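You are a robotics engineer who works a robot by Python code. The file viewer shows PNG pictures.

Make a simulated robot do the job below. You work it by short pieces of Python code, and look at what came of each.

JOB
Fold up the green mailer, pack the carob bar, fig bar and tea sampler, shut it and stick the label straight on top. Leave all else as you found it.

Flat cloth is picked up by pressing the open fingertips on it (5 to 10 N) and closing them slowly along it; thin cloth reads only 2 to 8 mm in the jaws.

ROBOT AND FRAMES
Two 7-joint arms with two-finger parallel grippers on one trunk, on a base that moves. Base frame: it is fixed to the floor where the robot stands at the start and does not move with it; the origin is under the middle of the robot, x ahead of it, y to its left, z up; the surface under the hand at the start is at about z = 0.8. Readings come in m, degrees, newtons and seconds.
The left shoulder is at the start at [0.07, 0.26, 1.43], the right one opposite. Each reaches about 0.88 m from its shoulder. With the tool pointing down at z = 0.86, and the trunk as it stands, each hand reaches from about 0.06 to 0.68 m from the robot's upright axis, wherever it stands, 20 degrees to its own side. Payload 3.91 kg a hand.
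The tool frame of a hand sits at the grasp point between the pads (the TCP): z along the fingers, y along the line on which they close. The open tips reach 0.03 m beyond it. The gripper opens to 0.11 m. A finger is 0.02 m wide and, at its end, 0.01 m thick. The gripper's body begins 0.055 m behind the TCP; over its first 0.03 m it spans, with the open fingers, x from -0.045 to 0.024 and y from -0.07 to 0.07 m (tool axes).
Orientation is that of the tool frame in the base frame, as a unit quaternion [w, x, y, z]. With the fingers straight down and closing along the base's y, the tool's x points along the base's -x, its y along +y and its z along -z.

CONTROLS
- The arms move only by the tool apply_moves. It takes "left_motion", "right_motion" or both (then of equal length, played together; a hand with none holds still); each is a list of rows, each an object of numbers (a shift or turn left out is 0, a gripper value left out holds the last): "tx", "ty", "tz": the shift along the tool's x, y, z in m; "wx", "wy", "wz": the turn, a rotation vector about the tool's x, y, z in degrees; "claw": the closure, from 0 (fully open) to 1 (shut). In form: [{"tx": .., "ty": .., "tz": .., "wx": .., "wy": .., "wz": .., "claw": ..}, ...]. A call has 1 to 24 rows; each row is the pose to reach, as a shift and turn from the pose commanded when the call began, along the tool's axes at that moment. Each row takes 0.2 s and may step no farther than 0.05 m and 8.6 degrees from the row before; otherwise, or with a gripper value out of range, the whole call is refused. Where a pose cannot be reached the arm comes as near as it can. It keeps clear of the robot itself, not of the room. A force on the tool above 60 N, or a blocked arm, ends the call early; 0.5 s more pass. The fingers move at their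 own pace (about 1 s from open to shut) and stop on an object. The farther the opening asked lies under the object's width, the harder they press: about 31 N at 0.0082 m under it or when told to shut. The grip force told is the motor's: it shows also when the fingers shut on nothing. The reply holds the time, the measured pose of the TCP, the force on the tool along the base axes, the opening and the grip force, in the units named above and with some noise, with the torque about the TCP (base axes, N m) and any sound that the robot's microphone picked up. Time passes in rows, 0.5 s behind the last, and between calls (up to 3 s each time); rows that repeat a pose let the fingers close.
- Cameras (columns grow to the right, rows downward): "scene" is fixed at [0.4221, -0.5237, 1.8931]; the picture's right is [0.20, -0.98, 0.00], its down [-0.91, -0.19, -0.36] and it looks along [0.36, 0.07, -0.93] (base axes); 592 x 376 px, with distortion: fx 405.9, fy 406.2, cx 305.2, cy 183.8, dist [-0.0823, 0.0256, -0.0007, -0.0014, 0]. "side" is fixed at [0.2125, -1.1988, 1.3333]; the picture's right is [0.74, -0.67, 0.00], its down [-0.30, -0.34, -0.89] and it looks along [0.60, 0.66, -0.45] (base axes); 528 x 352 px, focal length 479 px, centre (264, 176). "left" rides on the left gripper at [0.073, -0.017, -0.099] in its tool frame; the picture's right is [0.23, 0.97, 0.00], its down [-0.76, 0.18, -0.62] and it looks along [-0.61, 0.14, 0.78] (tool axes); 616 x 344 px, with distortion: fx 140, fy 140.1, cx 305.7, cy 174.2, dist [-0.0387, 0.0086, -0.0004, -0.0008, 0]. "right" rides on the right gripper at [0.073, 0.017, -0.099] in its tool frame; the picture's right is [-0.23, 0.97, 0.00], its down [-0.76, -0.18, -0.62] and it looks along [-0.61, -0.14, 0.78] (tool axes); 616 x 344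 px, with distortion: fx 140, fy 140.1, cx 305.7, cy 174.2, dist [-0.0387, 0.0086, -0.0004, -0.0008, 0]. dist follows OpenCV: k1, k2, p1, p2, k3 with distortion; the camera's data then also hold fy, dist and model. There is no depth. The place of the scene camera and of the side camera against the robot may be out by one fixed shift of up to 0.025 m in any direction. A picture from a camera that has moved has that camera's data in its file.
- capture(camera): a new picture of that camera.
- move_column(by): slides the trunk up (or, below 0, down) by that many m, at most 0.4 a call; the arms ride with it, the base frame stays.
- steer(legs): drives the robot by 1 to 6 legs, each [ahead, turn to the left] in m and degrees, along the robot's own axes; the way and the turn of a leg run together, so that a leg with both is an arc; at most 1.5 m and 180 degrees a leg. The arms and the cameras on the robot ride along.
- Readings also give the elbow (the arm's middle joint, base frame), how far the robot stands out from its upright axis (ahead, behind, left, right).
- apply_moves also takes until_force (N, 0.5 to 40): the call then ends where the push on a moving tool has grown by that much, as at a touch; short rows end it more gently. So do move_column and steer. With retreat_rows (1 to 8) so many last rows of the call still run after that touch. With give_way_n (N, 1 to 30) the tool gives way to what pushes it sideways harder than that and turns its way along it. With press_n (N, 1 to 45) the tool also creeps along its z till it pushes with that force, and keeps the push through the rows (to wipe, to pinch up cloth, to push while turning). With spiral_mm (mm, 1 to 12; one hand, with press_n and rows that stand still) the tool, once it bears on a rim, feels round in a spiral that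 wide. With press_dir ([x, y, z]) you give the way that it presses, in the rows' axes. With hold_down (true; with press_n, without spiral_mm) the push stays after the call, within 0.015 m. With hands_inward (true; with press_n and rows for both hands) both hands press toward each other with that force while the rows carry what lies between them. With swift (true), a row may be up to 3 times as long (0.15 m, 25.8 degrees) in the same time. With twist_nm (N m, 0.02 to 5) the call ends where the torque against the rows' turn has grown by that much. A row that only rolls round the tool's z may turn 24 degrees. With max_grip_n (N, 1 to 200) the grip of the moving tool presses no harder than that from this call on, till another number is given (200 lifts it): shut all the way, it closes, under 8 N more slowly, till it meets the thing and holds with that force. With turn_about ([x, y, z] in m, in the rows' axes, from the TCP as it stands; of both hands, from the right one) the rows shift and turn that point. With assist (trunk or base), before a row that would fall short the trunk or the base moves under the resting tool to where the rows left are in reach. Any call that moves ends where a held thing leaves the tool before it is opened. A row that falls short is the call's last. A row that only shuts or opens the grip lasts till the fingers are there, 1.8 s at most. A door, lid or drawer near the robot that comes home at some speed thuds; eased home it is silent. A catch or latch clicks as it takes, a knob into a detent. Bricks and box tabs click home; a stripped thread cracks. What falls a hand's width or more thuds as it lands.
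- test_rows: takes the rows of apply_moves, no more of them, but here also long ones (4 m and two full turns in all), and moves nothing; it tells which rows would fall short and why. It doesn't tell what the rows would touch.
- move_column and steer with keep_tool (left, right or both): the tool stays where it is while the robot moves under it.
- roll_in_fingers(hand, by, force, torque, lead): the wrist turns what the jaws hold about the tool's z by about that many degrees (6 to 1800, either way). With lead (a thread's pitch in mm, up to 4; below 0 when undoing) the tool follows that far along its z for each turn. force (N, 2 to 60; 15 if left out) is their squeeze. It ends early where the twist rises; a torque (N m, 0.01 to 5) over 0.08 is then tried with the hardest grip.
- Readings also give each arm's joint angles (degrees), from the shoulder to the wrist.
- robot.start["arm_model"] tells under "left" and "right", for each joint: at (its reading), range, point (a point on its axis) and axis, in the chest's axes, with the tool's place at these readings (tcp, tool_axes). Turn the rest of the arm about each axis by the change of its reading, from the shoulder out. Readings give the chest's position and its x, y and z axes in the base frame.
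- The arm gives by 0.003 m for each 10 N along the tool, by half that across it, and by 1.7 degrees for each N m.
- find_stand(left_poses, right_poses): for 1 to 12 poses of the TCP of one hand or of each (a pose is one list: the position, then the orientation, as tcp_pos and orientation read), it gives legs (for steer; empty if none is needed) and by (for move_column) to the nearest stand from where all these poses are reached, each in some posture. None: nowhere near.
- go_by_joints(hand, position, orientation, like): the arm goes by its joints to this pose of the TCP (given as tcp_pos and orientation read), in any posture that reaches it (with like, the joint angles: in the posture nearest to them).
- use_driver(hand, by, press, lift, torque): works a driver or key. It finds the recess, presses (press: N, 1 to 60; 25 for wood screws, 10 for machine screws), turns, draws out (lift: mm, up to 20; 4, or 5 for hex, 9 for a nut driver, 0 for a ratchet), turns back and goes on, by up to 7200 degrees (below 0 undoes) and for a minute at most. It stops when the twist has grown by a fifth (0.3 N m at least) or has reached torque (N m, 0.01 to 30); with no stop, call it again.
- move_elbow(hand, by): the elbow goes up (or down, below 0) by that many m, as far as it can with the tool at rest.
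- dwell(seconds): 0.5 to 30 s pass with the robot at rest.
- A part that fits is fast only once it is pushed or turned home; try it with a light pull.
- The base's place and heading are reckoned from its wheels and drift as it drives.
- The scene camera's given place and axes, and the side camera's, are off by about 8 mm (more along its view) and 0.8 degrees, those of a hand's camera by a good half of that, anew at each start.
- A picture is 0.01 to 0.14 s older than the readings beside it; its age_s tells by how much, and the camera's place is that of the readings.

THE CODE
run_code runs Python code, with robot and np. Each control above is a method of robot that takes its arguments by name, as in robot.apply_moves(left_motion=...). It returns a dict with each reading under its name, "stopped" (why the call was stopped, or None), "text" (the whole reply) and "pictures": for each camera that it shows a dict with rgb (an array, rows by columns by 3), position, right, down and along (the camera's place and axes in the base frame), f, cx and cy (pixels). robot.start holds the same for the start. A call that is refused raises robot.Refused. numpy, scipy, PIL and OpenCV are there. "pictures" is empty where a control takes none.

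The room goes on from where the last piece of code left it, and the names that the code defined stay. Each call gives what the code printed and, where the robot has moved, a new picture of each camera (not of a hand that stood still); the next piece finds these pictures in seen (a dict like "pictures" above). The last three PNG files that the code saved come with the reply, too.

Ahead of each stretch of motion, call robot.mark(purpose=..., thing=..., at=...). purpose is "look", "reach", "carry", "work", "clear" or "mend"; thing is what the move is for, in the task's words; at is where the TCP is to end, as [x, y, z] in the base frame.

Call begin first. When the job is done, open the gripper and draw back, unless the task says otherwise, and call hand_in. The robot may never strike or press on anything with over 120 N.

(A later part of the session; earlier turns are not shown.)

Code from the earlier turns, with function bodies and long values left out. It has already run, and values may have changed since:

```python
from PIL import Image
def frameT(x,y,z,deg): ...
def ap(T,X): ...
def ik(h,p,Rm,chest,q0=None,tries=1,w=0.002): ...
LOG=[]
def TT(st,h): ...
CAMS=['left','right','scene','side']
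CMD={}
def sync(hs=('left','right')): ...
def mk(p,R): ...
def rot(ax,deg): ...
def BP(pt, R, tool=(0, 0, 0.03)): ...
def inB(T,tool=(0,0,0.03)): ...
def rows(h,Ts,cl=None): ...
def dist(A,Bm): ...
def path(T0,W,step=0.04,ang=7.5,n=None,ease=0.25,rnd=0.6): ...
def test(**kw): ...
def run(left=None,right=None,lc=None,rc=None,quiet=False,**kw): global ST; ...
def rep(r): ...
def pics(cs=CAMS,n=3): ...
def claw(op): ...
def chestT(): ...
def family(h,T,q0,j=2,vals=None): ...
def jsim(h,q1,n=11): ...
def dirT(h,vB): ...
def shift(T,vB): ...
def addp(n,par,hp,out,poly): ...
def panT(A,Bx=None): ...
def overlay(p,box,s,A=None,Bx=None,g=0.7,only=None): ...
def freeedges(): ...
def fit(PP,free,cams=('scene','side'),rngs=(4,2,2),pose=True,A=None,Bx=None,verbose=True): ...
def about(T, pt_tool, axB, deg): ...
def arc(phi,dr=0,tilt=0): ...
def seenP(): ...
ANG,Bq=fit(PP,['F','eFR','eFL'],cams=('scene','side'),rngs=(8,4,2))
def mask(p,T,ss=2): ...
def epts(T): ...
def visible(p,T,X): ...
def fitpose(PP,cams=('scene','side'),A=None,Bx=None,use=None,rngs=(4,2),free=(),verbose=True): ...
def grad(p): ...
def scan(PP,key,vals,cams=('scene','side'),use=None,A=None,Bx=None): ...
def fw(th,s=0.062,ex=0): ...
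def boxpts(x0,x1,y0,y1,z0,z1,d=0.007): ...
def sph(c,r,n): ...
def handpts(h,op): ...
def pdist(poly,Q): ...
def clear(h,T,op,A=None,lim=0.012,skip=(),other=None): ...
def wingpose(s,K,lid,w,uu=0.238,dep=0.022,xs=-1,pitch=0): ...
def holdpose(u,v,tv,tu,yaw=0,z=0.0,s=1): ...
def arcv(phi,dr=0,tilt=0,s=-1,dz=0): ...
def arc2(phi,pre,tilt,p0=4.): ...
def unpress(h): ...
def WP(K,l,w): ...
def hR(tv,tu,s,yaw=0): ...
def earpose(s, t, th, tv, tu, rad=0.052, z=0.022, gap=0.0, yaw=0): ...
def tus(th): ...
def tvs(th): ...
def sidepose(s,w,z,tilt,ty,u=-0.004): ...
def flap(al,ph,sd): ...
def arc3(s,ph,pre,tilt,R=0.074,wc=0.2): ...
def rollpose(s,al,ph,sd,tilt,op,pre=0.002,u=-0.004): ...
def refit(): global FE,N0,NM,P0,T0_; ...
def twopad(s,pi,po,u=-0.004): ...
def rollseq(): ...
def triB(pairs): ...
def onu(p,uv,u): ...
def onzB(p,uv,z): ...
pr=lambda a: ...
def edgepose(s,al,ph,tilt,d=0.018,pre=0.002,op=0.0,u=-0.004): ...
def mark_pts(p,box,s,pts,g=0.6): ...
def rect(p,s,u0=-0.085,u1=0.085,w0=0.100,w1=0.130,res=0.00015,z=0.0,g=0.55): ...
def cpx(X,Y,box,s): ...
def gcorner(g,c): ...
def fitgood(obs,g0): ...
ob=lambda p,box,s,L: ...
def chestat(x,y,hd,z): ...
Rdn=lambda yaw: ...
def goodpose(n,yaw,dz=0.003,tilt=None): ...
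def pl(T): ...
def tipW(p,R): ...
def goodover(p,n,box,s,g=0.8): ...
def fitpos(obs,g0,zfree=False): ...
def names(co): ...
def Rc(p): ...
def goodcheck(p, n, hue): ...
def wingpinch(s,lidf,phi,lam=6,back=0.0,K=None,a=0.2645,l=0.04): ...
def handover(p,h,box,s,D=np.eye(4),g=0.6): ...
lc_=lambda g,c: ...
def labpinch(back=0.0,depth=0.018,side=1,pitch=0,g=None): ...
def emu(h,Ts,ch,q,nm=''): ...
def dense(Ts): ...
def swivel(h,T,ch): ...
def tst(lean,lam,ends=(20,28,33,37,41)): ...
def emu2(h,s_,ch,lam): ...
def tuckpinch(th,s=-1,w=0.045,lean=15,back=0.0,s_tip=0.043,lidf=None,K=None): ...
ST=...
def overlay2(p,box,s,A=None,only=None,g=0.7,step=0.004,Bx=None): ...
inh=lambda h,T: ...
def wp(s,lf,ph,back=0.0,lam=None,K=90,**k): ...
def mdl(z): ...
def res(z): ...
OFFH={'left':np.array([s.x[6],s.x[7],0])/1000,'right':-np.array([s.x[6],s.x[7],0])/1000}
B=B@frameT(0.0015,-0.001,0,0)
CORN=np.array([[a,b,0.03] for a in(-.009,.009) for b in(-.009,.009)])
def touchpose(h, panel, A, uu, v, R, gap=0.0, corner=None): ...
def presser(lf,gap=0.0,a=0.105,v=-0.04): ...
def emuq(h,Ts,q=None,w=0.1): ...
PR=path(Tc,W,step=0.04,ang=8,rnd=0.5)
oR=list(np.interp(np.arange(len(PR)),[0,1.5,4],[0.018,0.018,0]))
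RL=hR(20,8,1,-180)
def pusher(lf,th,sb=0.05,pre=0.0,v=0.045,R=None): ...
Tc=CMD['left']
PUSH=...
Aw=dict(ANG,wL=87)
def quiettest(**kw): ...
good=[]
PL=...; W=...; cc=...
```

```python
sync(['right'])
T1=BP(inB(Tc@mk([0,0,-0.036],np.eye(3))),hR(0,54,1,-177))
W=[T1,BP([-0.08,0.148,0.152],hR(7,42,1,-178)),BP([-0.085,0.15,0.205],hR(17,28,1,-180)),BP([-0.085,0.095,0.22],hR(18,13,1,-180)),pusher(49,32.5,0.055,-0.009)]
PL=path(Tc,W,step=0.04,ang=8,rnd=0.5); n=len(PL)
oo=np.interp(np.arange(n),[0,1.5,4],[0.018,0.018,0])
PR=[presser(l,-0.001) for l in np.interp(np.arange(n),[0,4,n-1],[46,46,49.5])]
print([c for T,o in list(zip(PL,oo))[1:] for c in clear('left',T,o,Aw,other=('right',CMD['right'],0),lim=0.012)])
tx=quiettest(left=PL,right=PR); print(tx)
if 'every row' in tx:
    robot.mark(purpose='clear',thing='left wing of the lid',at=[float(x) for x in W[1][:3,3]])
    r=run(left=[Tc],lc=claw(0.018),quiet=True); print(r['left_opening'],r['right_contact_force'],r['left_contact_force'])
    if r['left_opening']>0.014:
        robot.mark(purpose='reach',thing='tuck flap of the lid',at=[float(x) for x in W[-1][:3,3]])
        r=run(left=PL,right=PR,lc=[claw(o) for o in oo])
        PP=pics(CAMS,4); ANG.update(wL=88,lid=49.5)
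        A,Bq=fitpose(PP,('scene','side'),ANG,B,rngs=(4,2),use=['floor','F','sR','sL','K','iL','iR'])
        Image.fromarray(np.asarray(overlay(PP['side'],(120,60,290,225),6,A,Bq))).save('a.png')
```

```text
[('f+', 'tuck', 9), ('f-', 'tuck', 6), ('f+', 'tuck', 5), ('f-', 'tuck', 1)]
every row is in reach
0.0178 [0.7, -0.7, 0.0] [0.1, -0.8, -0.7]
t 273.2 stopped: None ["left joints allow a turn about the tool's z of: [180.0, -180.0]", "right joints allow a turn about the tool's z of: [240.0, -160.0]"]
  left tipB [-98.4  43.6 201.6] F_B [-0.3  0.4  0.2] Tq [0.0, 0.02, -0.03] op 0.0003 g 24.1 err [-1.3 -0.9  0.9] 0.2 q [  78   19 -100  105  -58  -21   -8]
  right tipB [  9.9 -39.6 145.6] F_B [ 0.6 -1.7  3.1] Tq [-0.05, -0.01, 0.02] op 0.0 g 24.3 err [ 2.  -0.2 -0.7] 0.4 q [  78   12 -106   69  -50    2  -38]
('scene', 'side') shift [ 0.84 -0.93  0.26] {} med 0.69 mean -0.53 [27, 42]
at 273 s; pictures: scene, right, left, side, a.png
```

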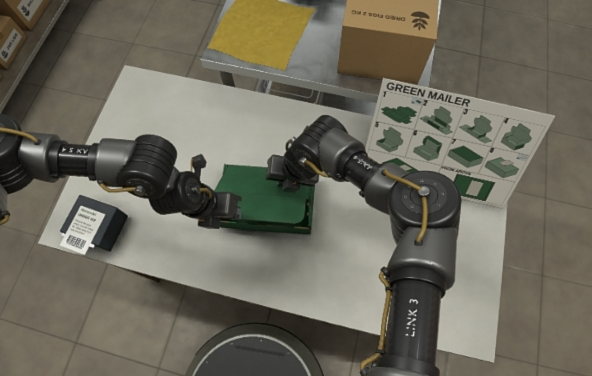

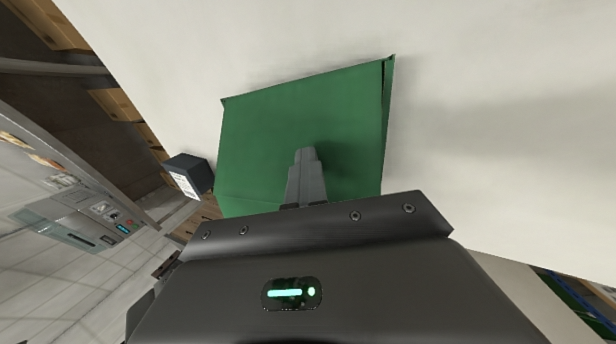

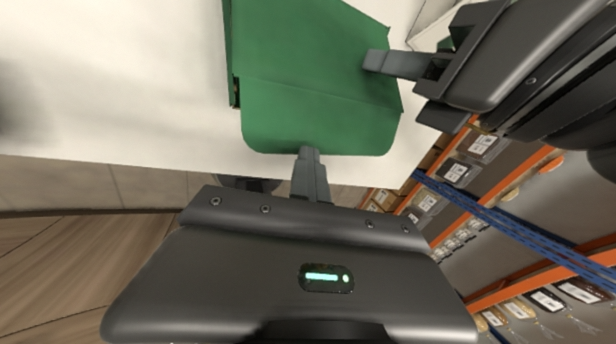

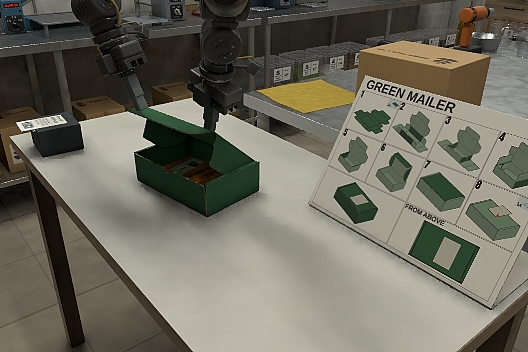

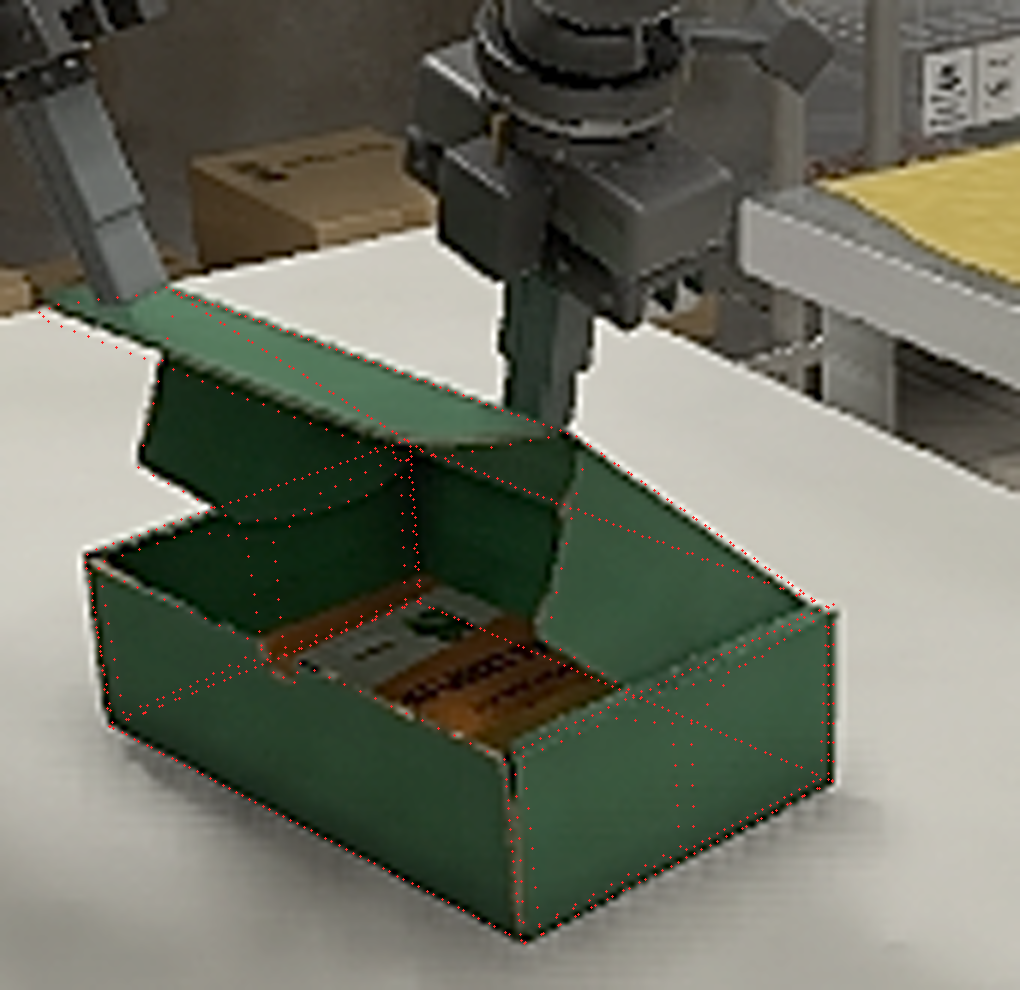

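```python
Ts=[pusher(*a) for a in [(49,33,0.053,0.001),(49,41,0.050,0.002),(49.5,51,0.047,0.002),(49.5,62,0.046,0.0025),(49.5,72,0.046,0.003)]]
robot.mark(purpose='work',thing='tuck flap of the lid',at=[float(x) for x in pusher(69,104,0.04,0.003)[:3,3]])
r=run(left=Ts)
PP=pics(CAMS,4); ANG.update(tuck=72)
A,Bq=fitpose(PP,('scene','side'),ANG,B,rngs=(4,2),use=['floor','F','sR','sL','K','iL','iR'])
Image.fromarray(np.asarray(overlay(PP['side'],(120,60,290,225),6,A,Bq))).save('a.png')
```

```text
t 274.6 stopped: None ["left joints allow a turn about the tool's z of: [170.0, -200.0]"]
  left tipB [-84.8  44.1 152.2] F_B [-2.8  0.4  2.2] Tq [0.01, 0.02, 0.0] op 0.0003 g 24.8 err [-0.1 -0.5  1.5] 0.2 q [  73   18 -102   97  -52  -22  -17]
  right tipB [  9.3 -40.7 145.3] F_B [-1.3  0.2  0. ] Tq [-0.01, -0.03, 0.0] op 0.0 g 24.1 err [ 1.5 -1.4 -1. ] 0.4 q [  78   12 -106   69  -50    2  -38]
('scene', 'side') shift [-0.37 -3.73 -2.3 ] {} med 0.62 mean -0.35 [17, 12]
at 275 s; pictures: scene, left, side, a.png
```

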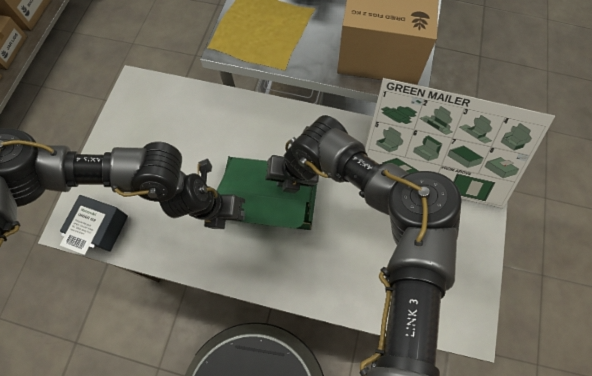

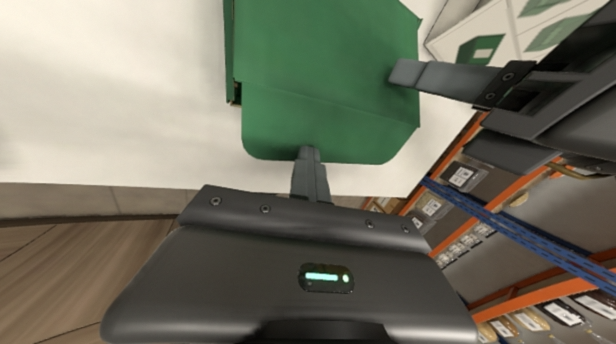

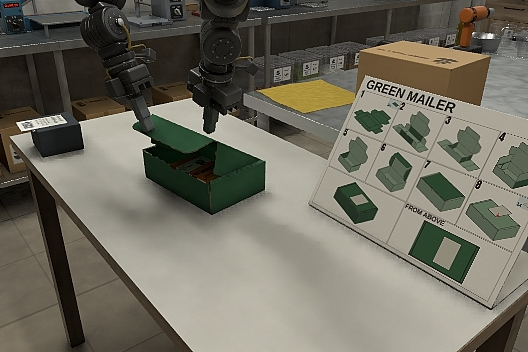

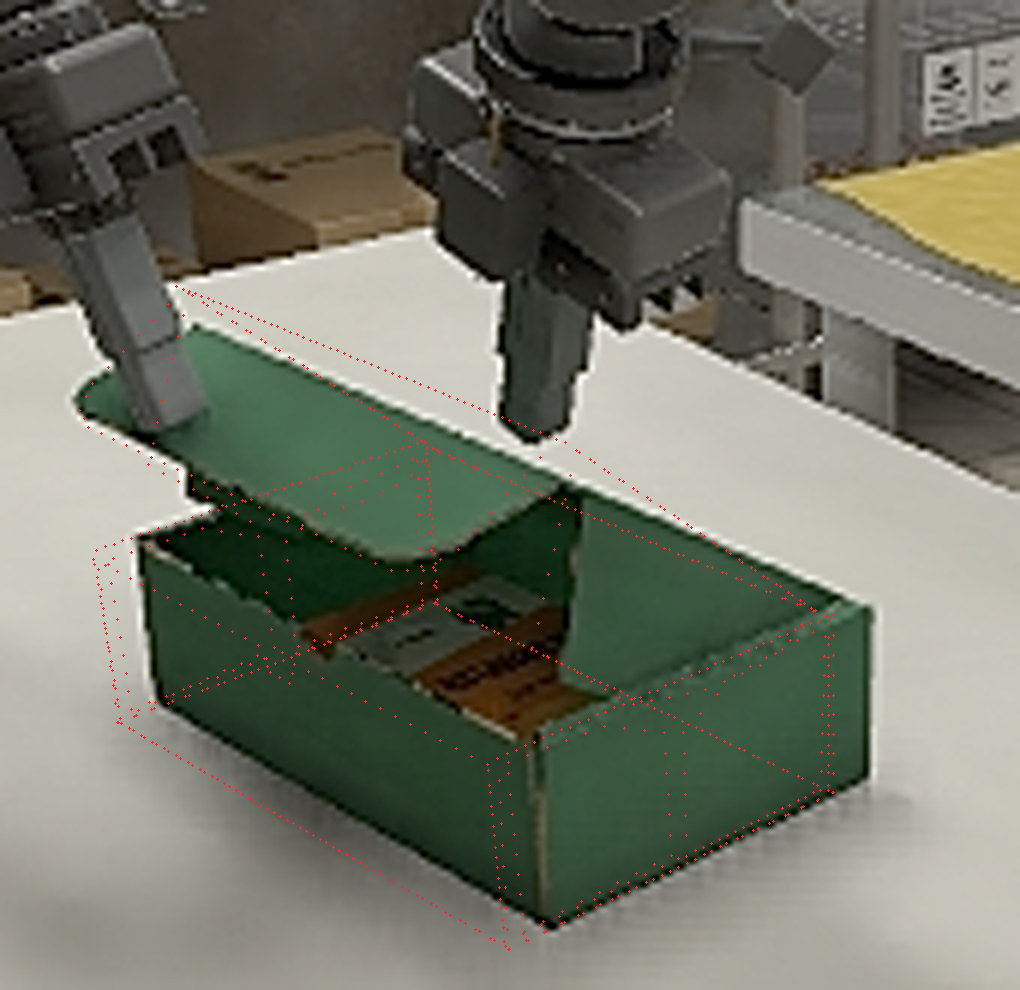

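```python
PP=pics(CAMS,5)
body=['floor','F','sR','sL','K','iL','iR']
A=dict(ANG,lid=59,tuck=47); Bq=B@frameT(0.02,-0.004,0,-2)
A,Bq=fitpose(PP,('scene','side'),A,Bq,rngs=(6,4,2),use=body)
for k in range(2):
    Bs=B; B=Bq
    A['lid']=scan(PP,'lid',np.arange(52,68,0.5),('side',),['wR','wL','lid'],A)
    A['tuck']=scan(PP,'tuck',np.arange(35,70,0.5),('side','left'),['tuck'],A)
    B=Bs
print((np.linalg.inv(B)@Bq)[:3,3]*1000,np.degrees(np.arctan2(Bq[1,0],Bq[0,0])))
Image.fromarray(np.asarray(overlay(PP['side'],(120,90,290,225),7,A,Bq))).save('a.png')
Image.fromarray(np.asarray(overlay(PP['left'],(200,0,440,200),5,A,Bq))).save('b.png')
Image.fromarray(np.asarray(overlay(PP['right'],(190,30,430,230),5,A,Bq))).save('c.png')
```

```text
('scene', 'side') shift [-1.89 -0.87 -0.81] {} med 0.79 mean -0.29 [29, 49]
lid {'side': (57.5, 53.6)} all 57.5
tuck {'side': (42.5, 12.6), 'left': (47.5, 11.6)} all 44.0
lid {'side': (57.5, 53.6)} all 57.5
tuck {'side': (42.5, 12.6), 'left': (47.5, 11.6)} all 44.0
[18.0801 -4.808   0.    ] 4.116933170147793
at 275 s; pictures: a.png, b.png, c.png
```

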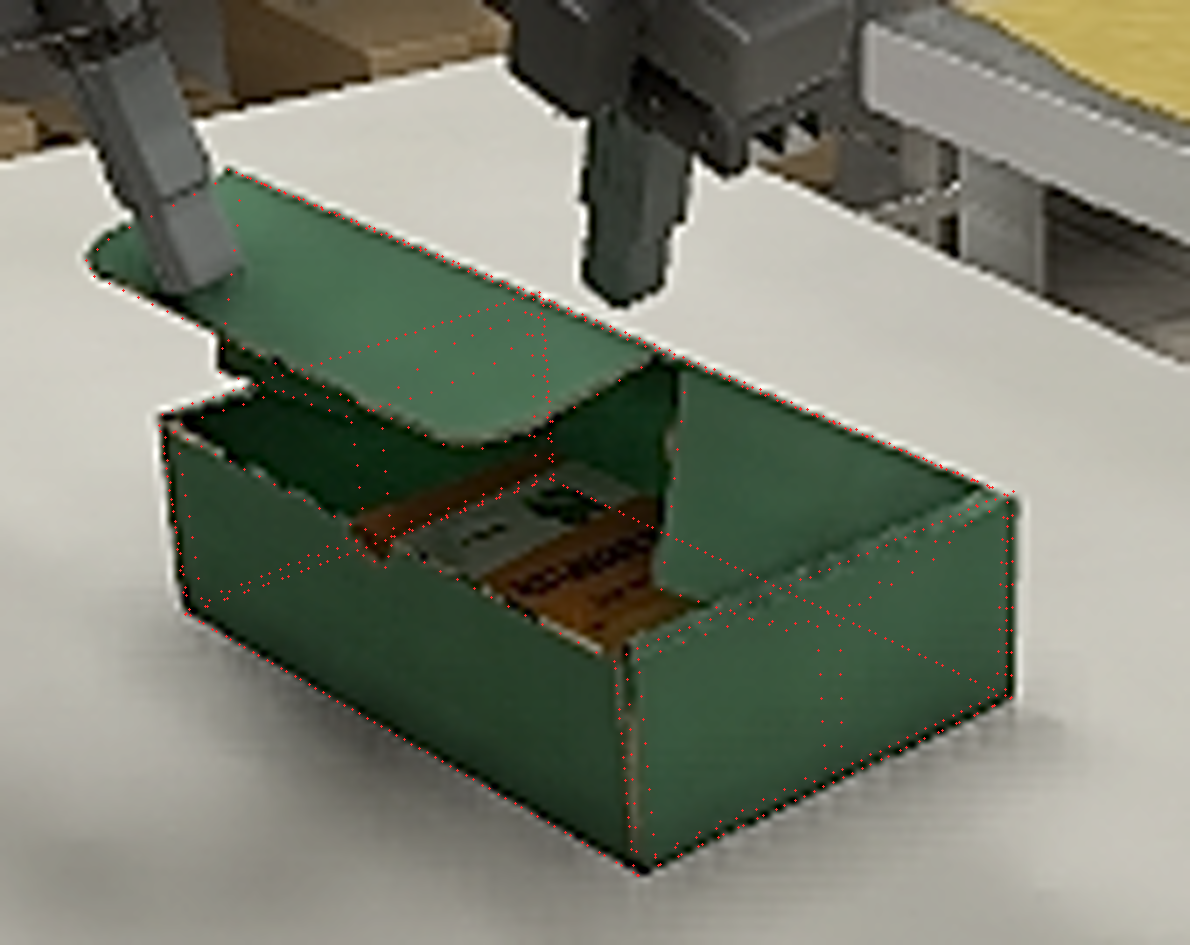

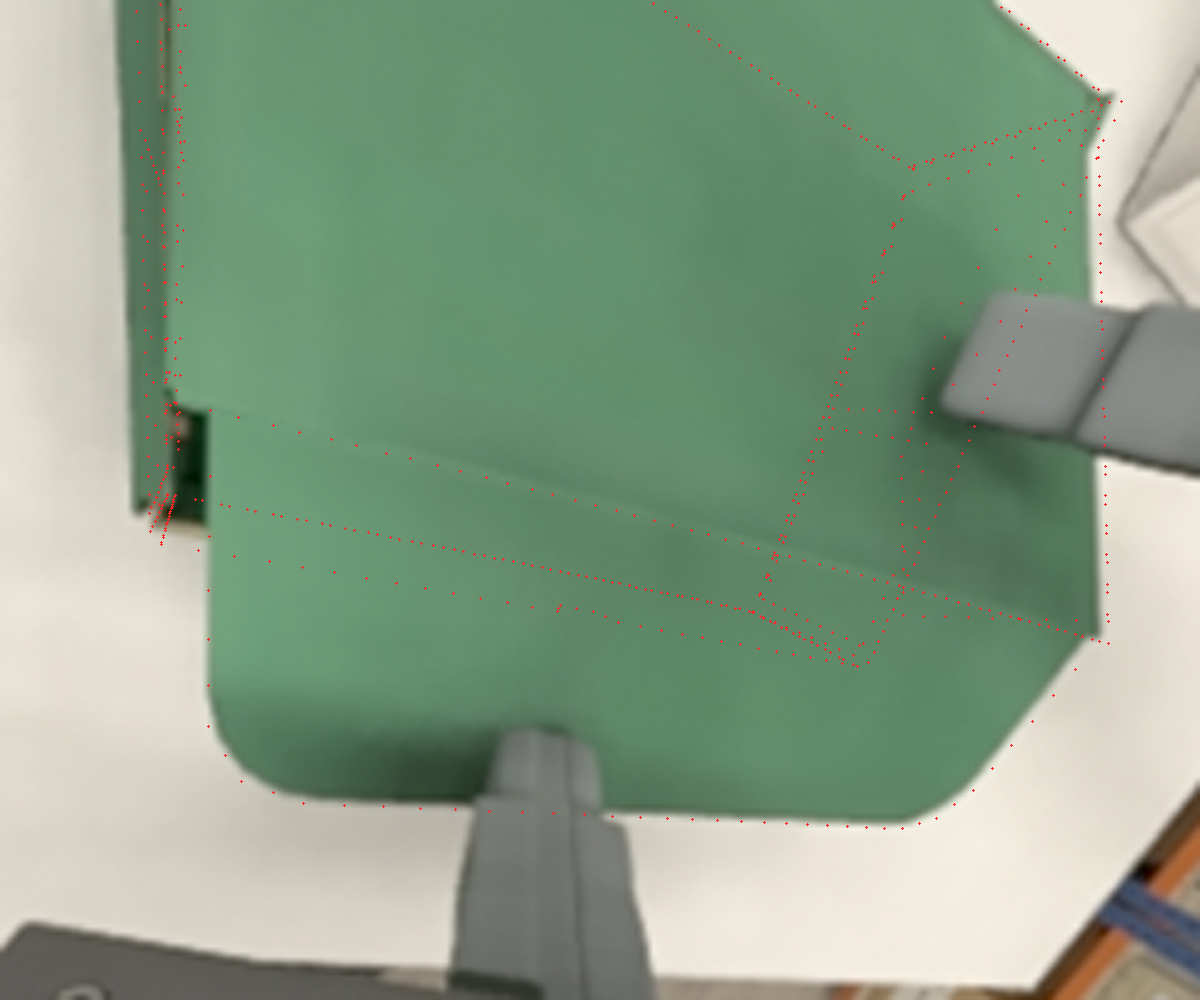

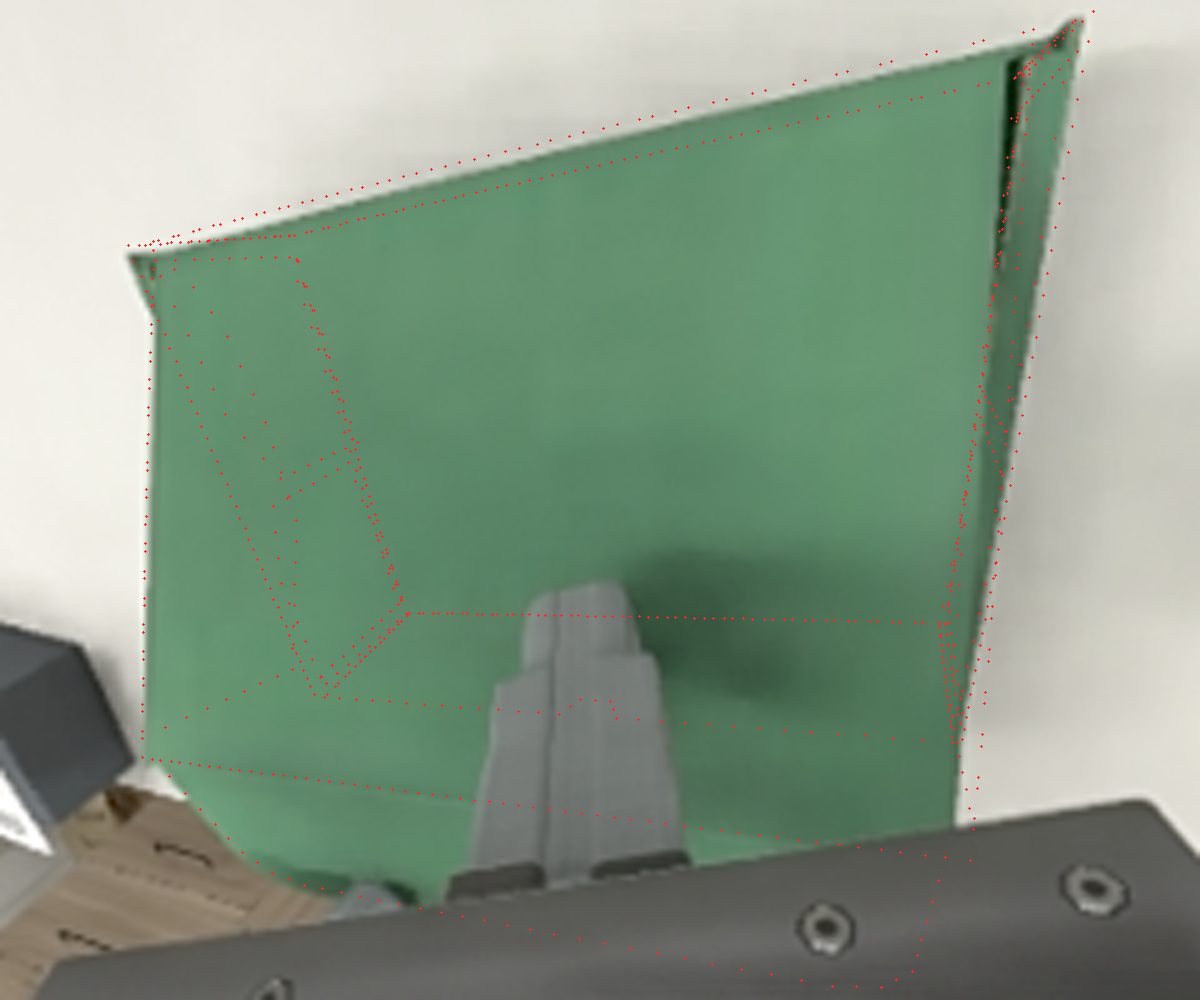

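```python
B=Bq; ANG.update(lid=57.5,tuck=44.5)
def backstop(gap=0.0,depth=0.028,v=0.03,tv=18,tu=18):
    R=hR(tv,tu,-1,180); nx=R[:,0]; dn=np.cross([0,1,0],nx); dn*=-np.sign(dn[2])
    return inh('right',BP(np.array([0.082,v,0.075])+nx*(0.01+gap)+dn*depth,R))
print((inB(CMD['right'])*1000).round(1),(inB(TT(ST,'left'))*1000).round(1))
W=[BP([0.05,-0.005,0.135],hR(18,12,-1,180)),backstop(0.012,-0.03),backstop(0.006,0.02),backstop(-0.001,0.028)]
PR=path(CMD['right'],W,step=0.035,rnd=0.5); oR=list(np.interp(np.arange(len(PR)),[0,3],[0.015,0.06]))
for T,o in zip(PR,oR): print((inB(T)*1000).round(0),clear('right',T,o,other=('left',CMD['left'],0),lim=0.012))
print(emuq('right',PR)[-1]); t=test(right=PR)
# where the left fingertip's corners lie on the tuck
def oncontact(T,A):
    Tw=panT(A)['tuck']; return ((ap(np.linalg.inv(Tw),ap(shift(T,-OFFH['left']),CORN))-[0.3075,0,-0.002])*[1000,1000,-1000]).round(1)
print(oncontact(TT(ST,'left'),ANG))
```

```text
[ -8.3 -35.1 146.4] [-105.2   43.8  152.2]
[  8. -27. 143.] [('f+', 'lid', 8)]
[ 35. -13. 138.] []
[ 59.   3. 129.] []
[ 81.  21. 117.] []
[95. 30. 96.] [('f+', 'K', 11), ('f+', 'lid', 11)]
[100.  31.  68.] [('f+', 'K', 5), ('f+', 'lid', 5), ('f-', 'K', 5), ('f-', 'lid', 6)]
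[98. 31. 51.] [('f+', 'K', 0), ('f+', 'lid', 0), ('f-', 'K', 0), ('f-', 'lid', 0), ('body', 'lid', 0)]
([63, -16, -146, 12, -17, 27, -23], np.float64(10.1))
right hand would fall short: row 6, 7 (row 6: joint 3 at its end (1 is at the shoulder); short by 0.013 m and 0.0 degrees; the last pose is in reach with the trunk moved by -0.15 m; with assist the robot looks for a place from which the rows are in reach)
[[65.  52.4  3. ]
 [63.8 35.4  9. ]
 [47.1 53.3  1.8]
 [45.8 36.3  7.7]]
at 275 s; pictures: scene, side
```

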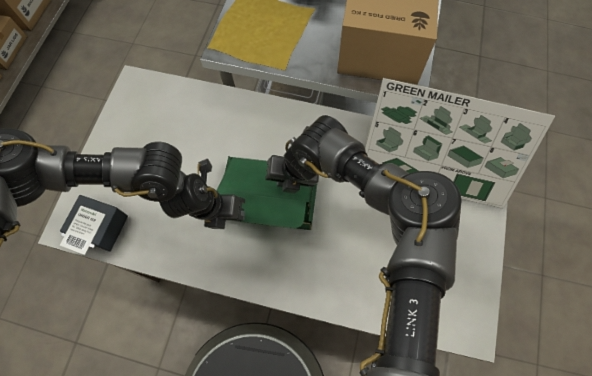

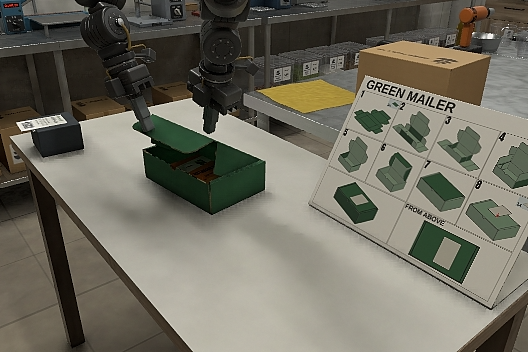

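```python
for tv in (20,28,35):
    for tu in (10,16,22):
        for v,op in ((0.02,0.02),):
            dep=0.012+(op/2+0.005)*np.sin(np.radians(tv))
            T=backstop(0,dep,v,tv,tu); q,e,m=ik('right',T[:3,3],T[:3,:3],chestT(),[70,0,-125,45,-40,15,-30],w=0.05)
            print(tv,tu,v,round(dep,3),q.round(0),round(e,1),[c for c in clear('right',T,op,other=('left',CMD['left'],0),lim=0.03) if c[0] not in('f+','f-')])
```

```text
20 10 0.02 0.017 [  65.  -14. -146.   12.  -17.   35.  -20.] 16.6 [('body', 'lid', 14)]
20 16 0.02 0.017 [  64.  -15. -146.   12.  -16.   31.  -22.] 5.0 [('body', 'lid', 8)]
20 22 0.02 0.017 [  67.  -10. -130.   24.  -22.   15.  -37.] 0.1 [('body', 'lid', 1)]
28 10 0.02 0.019 [  63.  -11. -146.   11.   -6.   38.  -17.] 16.4 [('body', 'K', 29), ('body', 'lid', 3)]
28 16 0.02 0.019 [  62.  -11. -146.   11.   -4.   35.  -19.] 5.9 [('body', 'K', 28), ('body', 'lid', 0), ('body', 'wR', 26)]
28 22 0.02 0.019 [  64.   -7. -128.   21.  -14.   22.  -40.] 0.2 [('body', 'K', 28), ('body', 'lid', 0), ('body', 'wR', 21)]
35 10 0.02 0.021 [  61.   -9. -142.   11.   -1.   40.  -18.] 20.3 [('body', 'K', 15), ('body', 'lid', 0), ('body', 'wR', 16)]
35 16 0.02 0.021 [  61.   -9. -139.   11.   -1.   36.  -24.] 11.1 [('body', 'K', 15), ('body', 'lid', 0), ('body', 'wR', 12)]
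35 22 0.02 0.021 [  60.   -8. -133.   12.   -2.   33.  -33.] 2.6 [('body', 'K', 15), ('body', 'lid', 0), ('body', 'wR', 7)]
at 275 s; pictures: none, as the robot has not moved
```

```python
bx,by,bh=ST['robot x, y, heading']
for z in (1.35,1.32,1.29):
    ch=chestat(bx,by,bh,z)
    for tv,tu in ((8,14),(14,14),(8,19)):
        T=backstop(0,0.02,0.028,tv,tu); q,e,m=ik('right',T[:3,3],T[:3,:3],ch,[72,0,-115,45,-45,15,-35],w=0.05)
        print(z,tv,tu,q.round(0),round(e,1),[c for c in clear('right',T,0.05,other=('left',CMD['left'],0),lim=0.03) if c[0] not in('f+','f-')])
    T=pusher(69,104,0.045,0.003); print('   left',ik('left',T[:3,3],T[:3,:3],ch,ST['left_joint angles'],w=0.05)[0].round(0),ik('left',CMD['left'][:3,3],CMD['left'][:3,:3],ch,ST['left_joint angles'],w=0.05)[0].round(0))
```

```text
1.35 8 14 [  72.  -20. -146.   15.  -35.   30.  -24.] 4.6 [('body', 'lid', 20)]
1.35 14 14 [  73.  -17. -140.   19.  -32.   29.  -27.] 0.4 [('body', 'lid', 14)]
1.35 8 19 [  73.  -17. -131.   22.  -40.   14.  -34.] 0.2 [('body', 'lid', 14)]
   left [  73.   17. -103.   90.  -50.  -16.  -25.] [  79.   19. -100.  103.  -58.  -19.   -9.]
1.32 8 14 [  77.  -19. -140.   21.  -40.   27.  -27.] 0.3 [('body', 'lid', 20)]
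1.32 14 14 [  77.  -13. -125.   27.  -41.   20.  -36.] 0.1 [('body', 'lid', 14)]
1.32 8 19 [  78.  -13. -123.   32.  -45.    7.  -36.] 0.1 [('body', 'lid', 14)]
   left [  76.   18. -101.   93.  -53.  -15.  -21.] [ 82.  19. -98. 106. -61. -17.  -6.]
1.29 8 14 [  81.  -16. -128.   27.  -48.   20.  -34.] 0.2 [('body', 'lid', 20)]
1.29 14 14 [  81.  -10. -120.   34.  -45.   15.  -37.] 0.1 [('body', 'lid', 14)]
1.29 8 19 [  82.  -10. -120.   39.  -48.    5.  -34.] 0.0 [('body', 'lid', 14)]
   left [  79.   18. -100.   96.  -56.  -14.  -18.] [ 86.  19. -97. 108. -63. -14.  -2.]
at 275 s; pictures: none, as the robot has not moved
```

```python
robot.mark(purpose='mend',thing='back wall of the green mailer',at=[float(x) for x in backstop(0,0.02,0.028,10,16)[:3,3]])
TL0=TT(ST,'left')
r=robot.move_column(by=-0.11,keep_tool='both'); ST=r; LOG.append({a:b for a,b in r.items() if a!='pictures'}); rep(r); print(r['chest position'])
sync(['right'])
W=[BP([0.05,-0.005,0.137],hR(15,11,-1,180)),backstop(0.012,-0.03,0.028,10,16),backstop(0.006,0.014,0.028,10,16),backstop(-0.001,0.02,0.028,10,16)]
PR=path(CMD['right'],W,step=0.035,rnd=0.5); oR=list(np.interp(np.arange(len(PR)),[0,3],[0.012,0.05]))
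for T,o in zip(PR,oR): print((inB(T)*1000).round(0),clear('right',T,o,other=('left',CMD['left'],0),lim=0.012))
t=test(right=PR)
```

```text
t 276.9 stopped: None []
  left tipB [-104.5   44.1  153. ] F_B [-1.1 -0.8  0.5] Tq [0.01, 0.02, 0.03] op 0.0003 g 24.1 err [ 0.5 -0.2  2.2] 0.2 q [ 85  19 -97 108 -63 -15  -3]
  right tipB [ -8.5 -34.4 146. ] F_B [-0.9  0.1  0.1] Tq [0.01, -0.01, 0.0] op 0.0 g 24.3 err [-0.   0.6 -0.3] 0.4 q [  88   16 -102   80  -58    5  -30]
[0.1716, -0.375, 1.2988]
[ 11. -24. 143.] [('f+', 'lid', 10)]
[ 42.  -9. 138.] []
[ 68.   9. 126.] []
[ 90.  25. 108.] []
[98. 29. 78.] [('f+', 'K', 7), ('f+', 'lid', 7), ('f-', 'K', 9), ('f-', 'lid', 8)]
[95. 29. 58.] [('f+', 'K', 0), ('f+', 'lid', 0), ('f-', 'K', 0), ('f-', 'lid', 0)]
every row is in reach
at 277 s; pictures: scene, side
```

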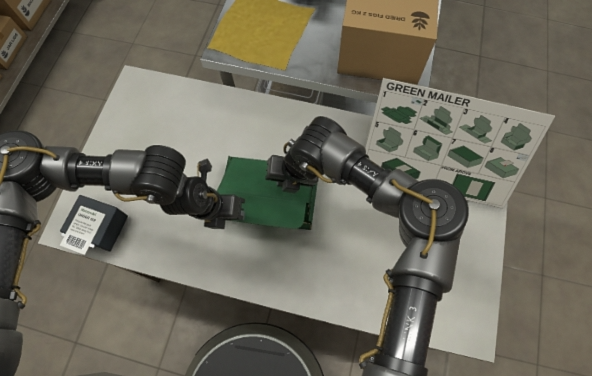

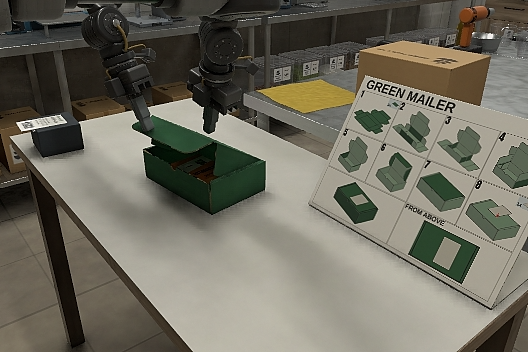

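```python
r=run(right=PR,rc=[claw(o) for o in oR]); sync(['left'])
PP=pics(CAMS,5)
A,Bq=fitpose(PP,('scene','side'),ANG,B,rngs=(3,2),use=body)
for k in range(2):
    Bs=B; B=Bq
    A['lid']=scan(PP,'lid',np.arange(52,68,0.5),('side',),['wR','wL','lid'],A)
    A['tuck']=scan(PP,'tuck',np.arange(35,70,0.5),('side','left'),['tuck'],A)
    B=Bs
print(oncontact(TT(ST,'left'),A))
Image.fromarray(np.asarray(overlay(PP['side'],(120,90,290,225),7,A,Bq))).save('a.png')
Image.fromarray(np.asarray(overlay(PP['right'],(130,60,480,260),3,A,Bq))).save('c.png')
```

```text
t 278.7 stopped: None ["right joints allow a turn about the tool's z of: [330.0, -160.0]"]
  left tipB [-105.8   44.   150.9] F_B [-0.7 -0.6  1.6] Tq [0.0, 0.03, -0.02] op 0.0003 g 24.6 err [-0.8 -0.2  0.1] 0.2 q [ 85  19 -97 108 -63 -15  -3]
  right tipB [96.4 27.6 58.2] F_B [-0.2  0.2 -0.8] Tq [0.0, 0.0, 0.05] op 0.0506 g 0.1 err [ 1.3 -0.9 -0.1] 0.3 q [  79  -12 -116   30  -50    9  -42]
('scene', 'side') shift [ 0.69 -0.4   0.16] {} med 0.83 mean -0.21 [33, 47]
lid {'side': (58.5, 51.4)} all 58.5
tuck {'side': (40.5, 13.1), 'left': (37.5, 11.6)} all 40.0
lid {'side': (58.5, 51.4)} all 58.5
tuck {'side': (40.5, 13.1), 'left': (37.5, 11.6)} all 40.0
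[[64.3 52.6 -0.2]
 [63.4 35.7  5.8]
 [46.3 53.5 -0.3]
 [45.4 36.6  5.7]]
at 279 s; pictures: scene, right, side, a.png, c.png
```

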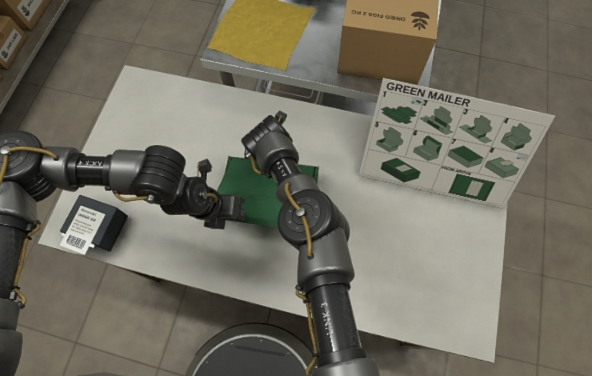

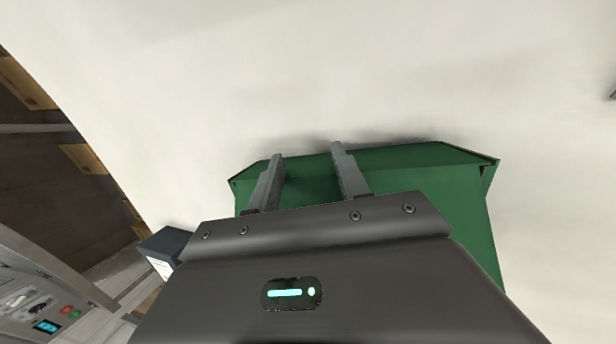

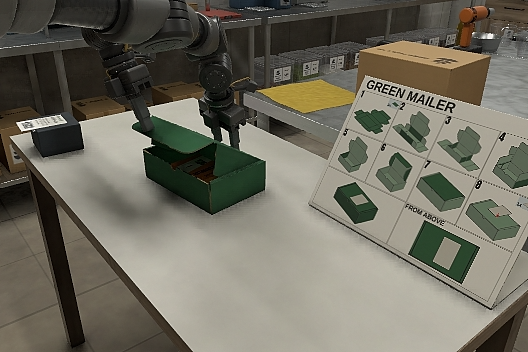

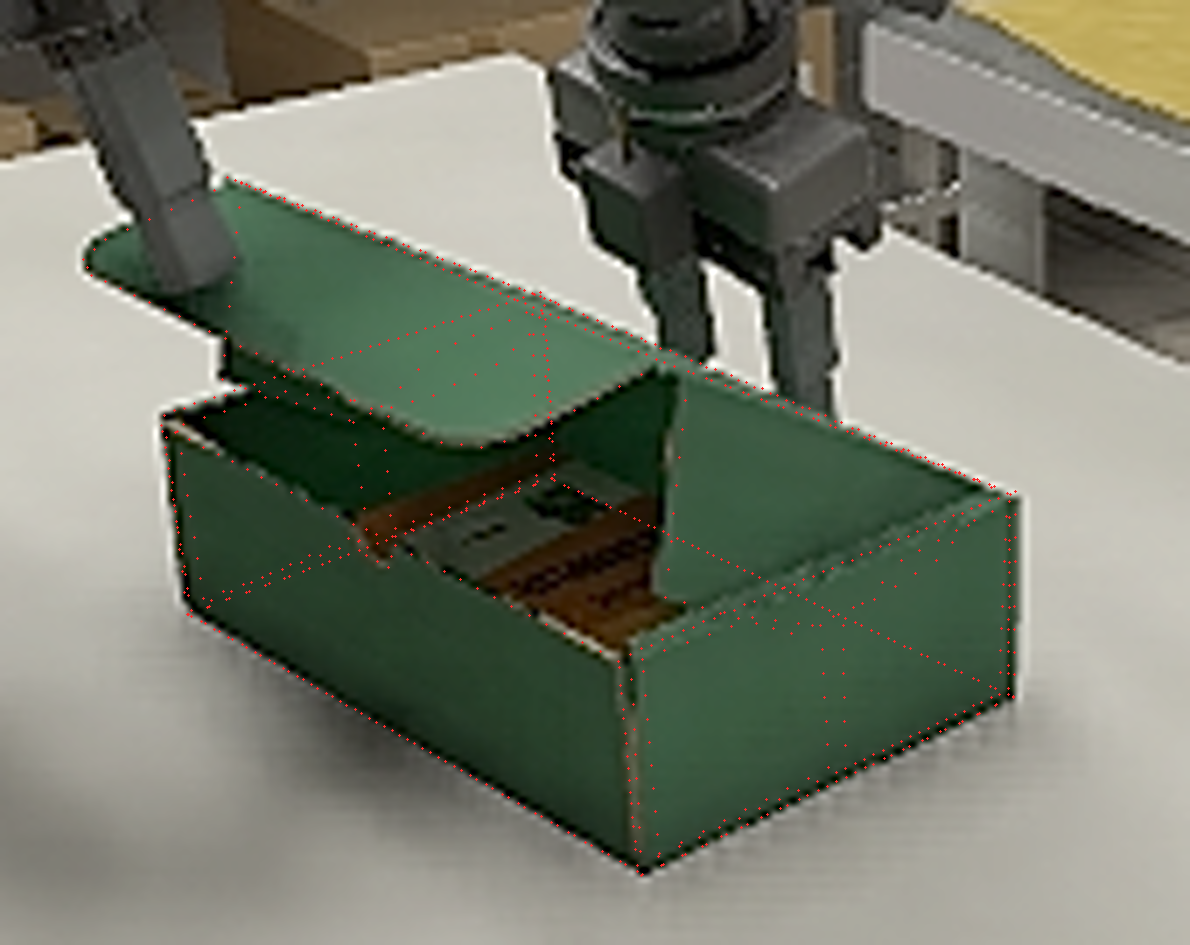

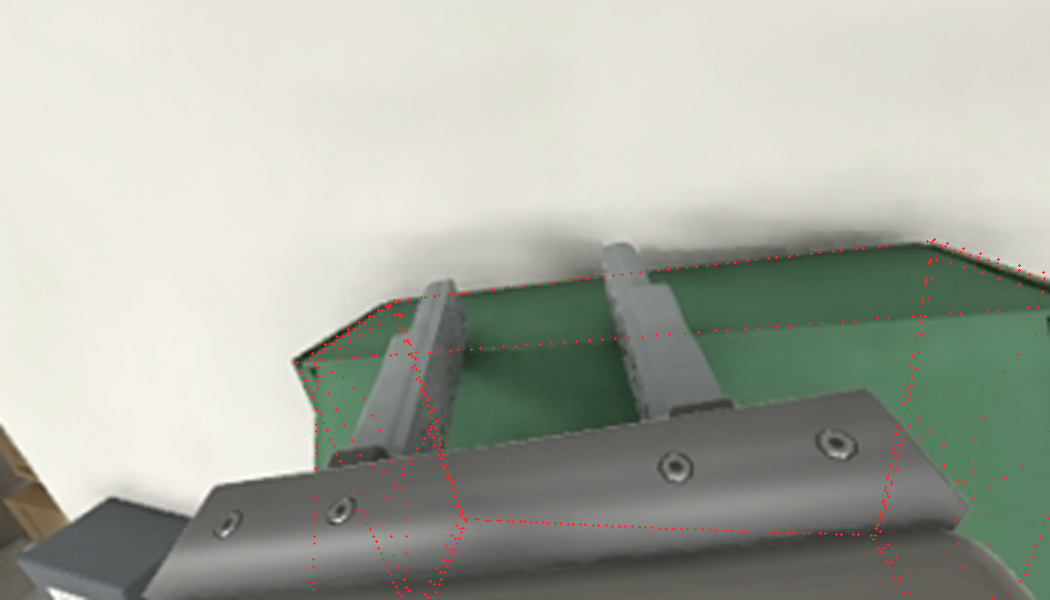

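```python
B=Bq; ANG.update(lid=58.8,tuck=40)
RL=np.linalg.inv(B)[:3,:3]@CMD['left'][:3,:3]; vL=inB(CMD['left'])[1]-OFFH['left'][1]
def push2(lf,th,du,sb=0.046,pre=0.001): return shift(pusher(lf,th,sb,pre,vL),[du,0,0])
print((inB(push2(58.8,40,0,pre=0))*1000).round(1),(inB(CMD['left'])*1000).round(1))
Ts=[push2(*a) for a in ((59.3,45,0.003),(60,52,0.005),(60,60,0.006),(60,69,0.006),(59,78,0.006))]
print([(inB(T)*1000).round(0) for T in Ts])
robot.mark(purpose='work',thing='tuck flap of the lid',at=[float(x) for x in push2(70,104,0.005)[:3,3]])
r=run(left=Ts)
def state(lr,tr):
    global B,PP
    PP=pics(CAMS,4)
    A,Bq=fitpose(PP,('scene','side'),ANG,B,rngs=(5,3,2),use=body)
    B=Bq
    for k in range(2):
        A['lid']=scan(PP,'lid',np.arange(*lr,0.5),('side',),['wR','wL','lid'],A)
        A['tuck']=scan(PP,'tuck',np.arange(*tr,0.5),('side',),['tuck'],A)
    ANG.update(A); print(oncontact(TT(ST,'left'),A))
    Image.fromarray(np.asarray(overlay(PP['side'],(120,90,290,225),7))).save('a.png')
    Image.fromarray(np.asarray(overlay(PP['left'],(190,0,450,200),4))).save('b.png')
ANG.update(lid=59,tuck=78); state((52,72),(55,95))
```

```text
[-106.    44.7  150.3] [-106.4   44.7  150.9]
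[array([-103.,   45.,  144.]), array([-100.,   45.,  136.]), array([-96.,  45., 130.]), array([-92.,  45., 124.]), array([-87.,  45., 122.])]
t 280.2 stopped: None ["left joints allow a turn about the tool's z of: [180.0, -190.0]"]
  left tipB [-88.3  44.6 121.1] F_B [-6.2  0.6  1.9] Tq [-0.05, 0.15, -0.04] op 0.0003 g 24.0 err [-1.4 -0.2 -0.8] 0.5 q [ 82  19 -98 101 -60 -15 -10]
  right tipB [95.8 27.2 58.9] F_B [ 4.2 -0.3  1.4] Tq [-0.05, -0.04, -0.09] op 0.0506 g 0.1 err [ 1.1 -1.4  0.6] 0.5 q [  79  -12 -116   30  -50    9  -42]
('scene', 'side') shift [ 2.33 -0.81 -0.39] {} med 1.1 mean -0.3 [31, 51]
lid {'side': (60.5, 45.7)} all 60.5
tuck {'side': (84.0, 12.0)} all 84.0
lid {'side': (60.5, 45.7)} all 60.5
tuck {'side': (84.0, 12.0)} all 84.0
[[53.5 53.3 16.6]
 [48.6 36.4 20.1]
 [41.2 54.2  3.5]
 [36.2 37.3  7. ]]
at 280 s; pictures: scene, left, side, a.png, b.png
```

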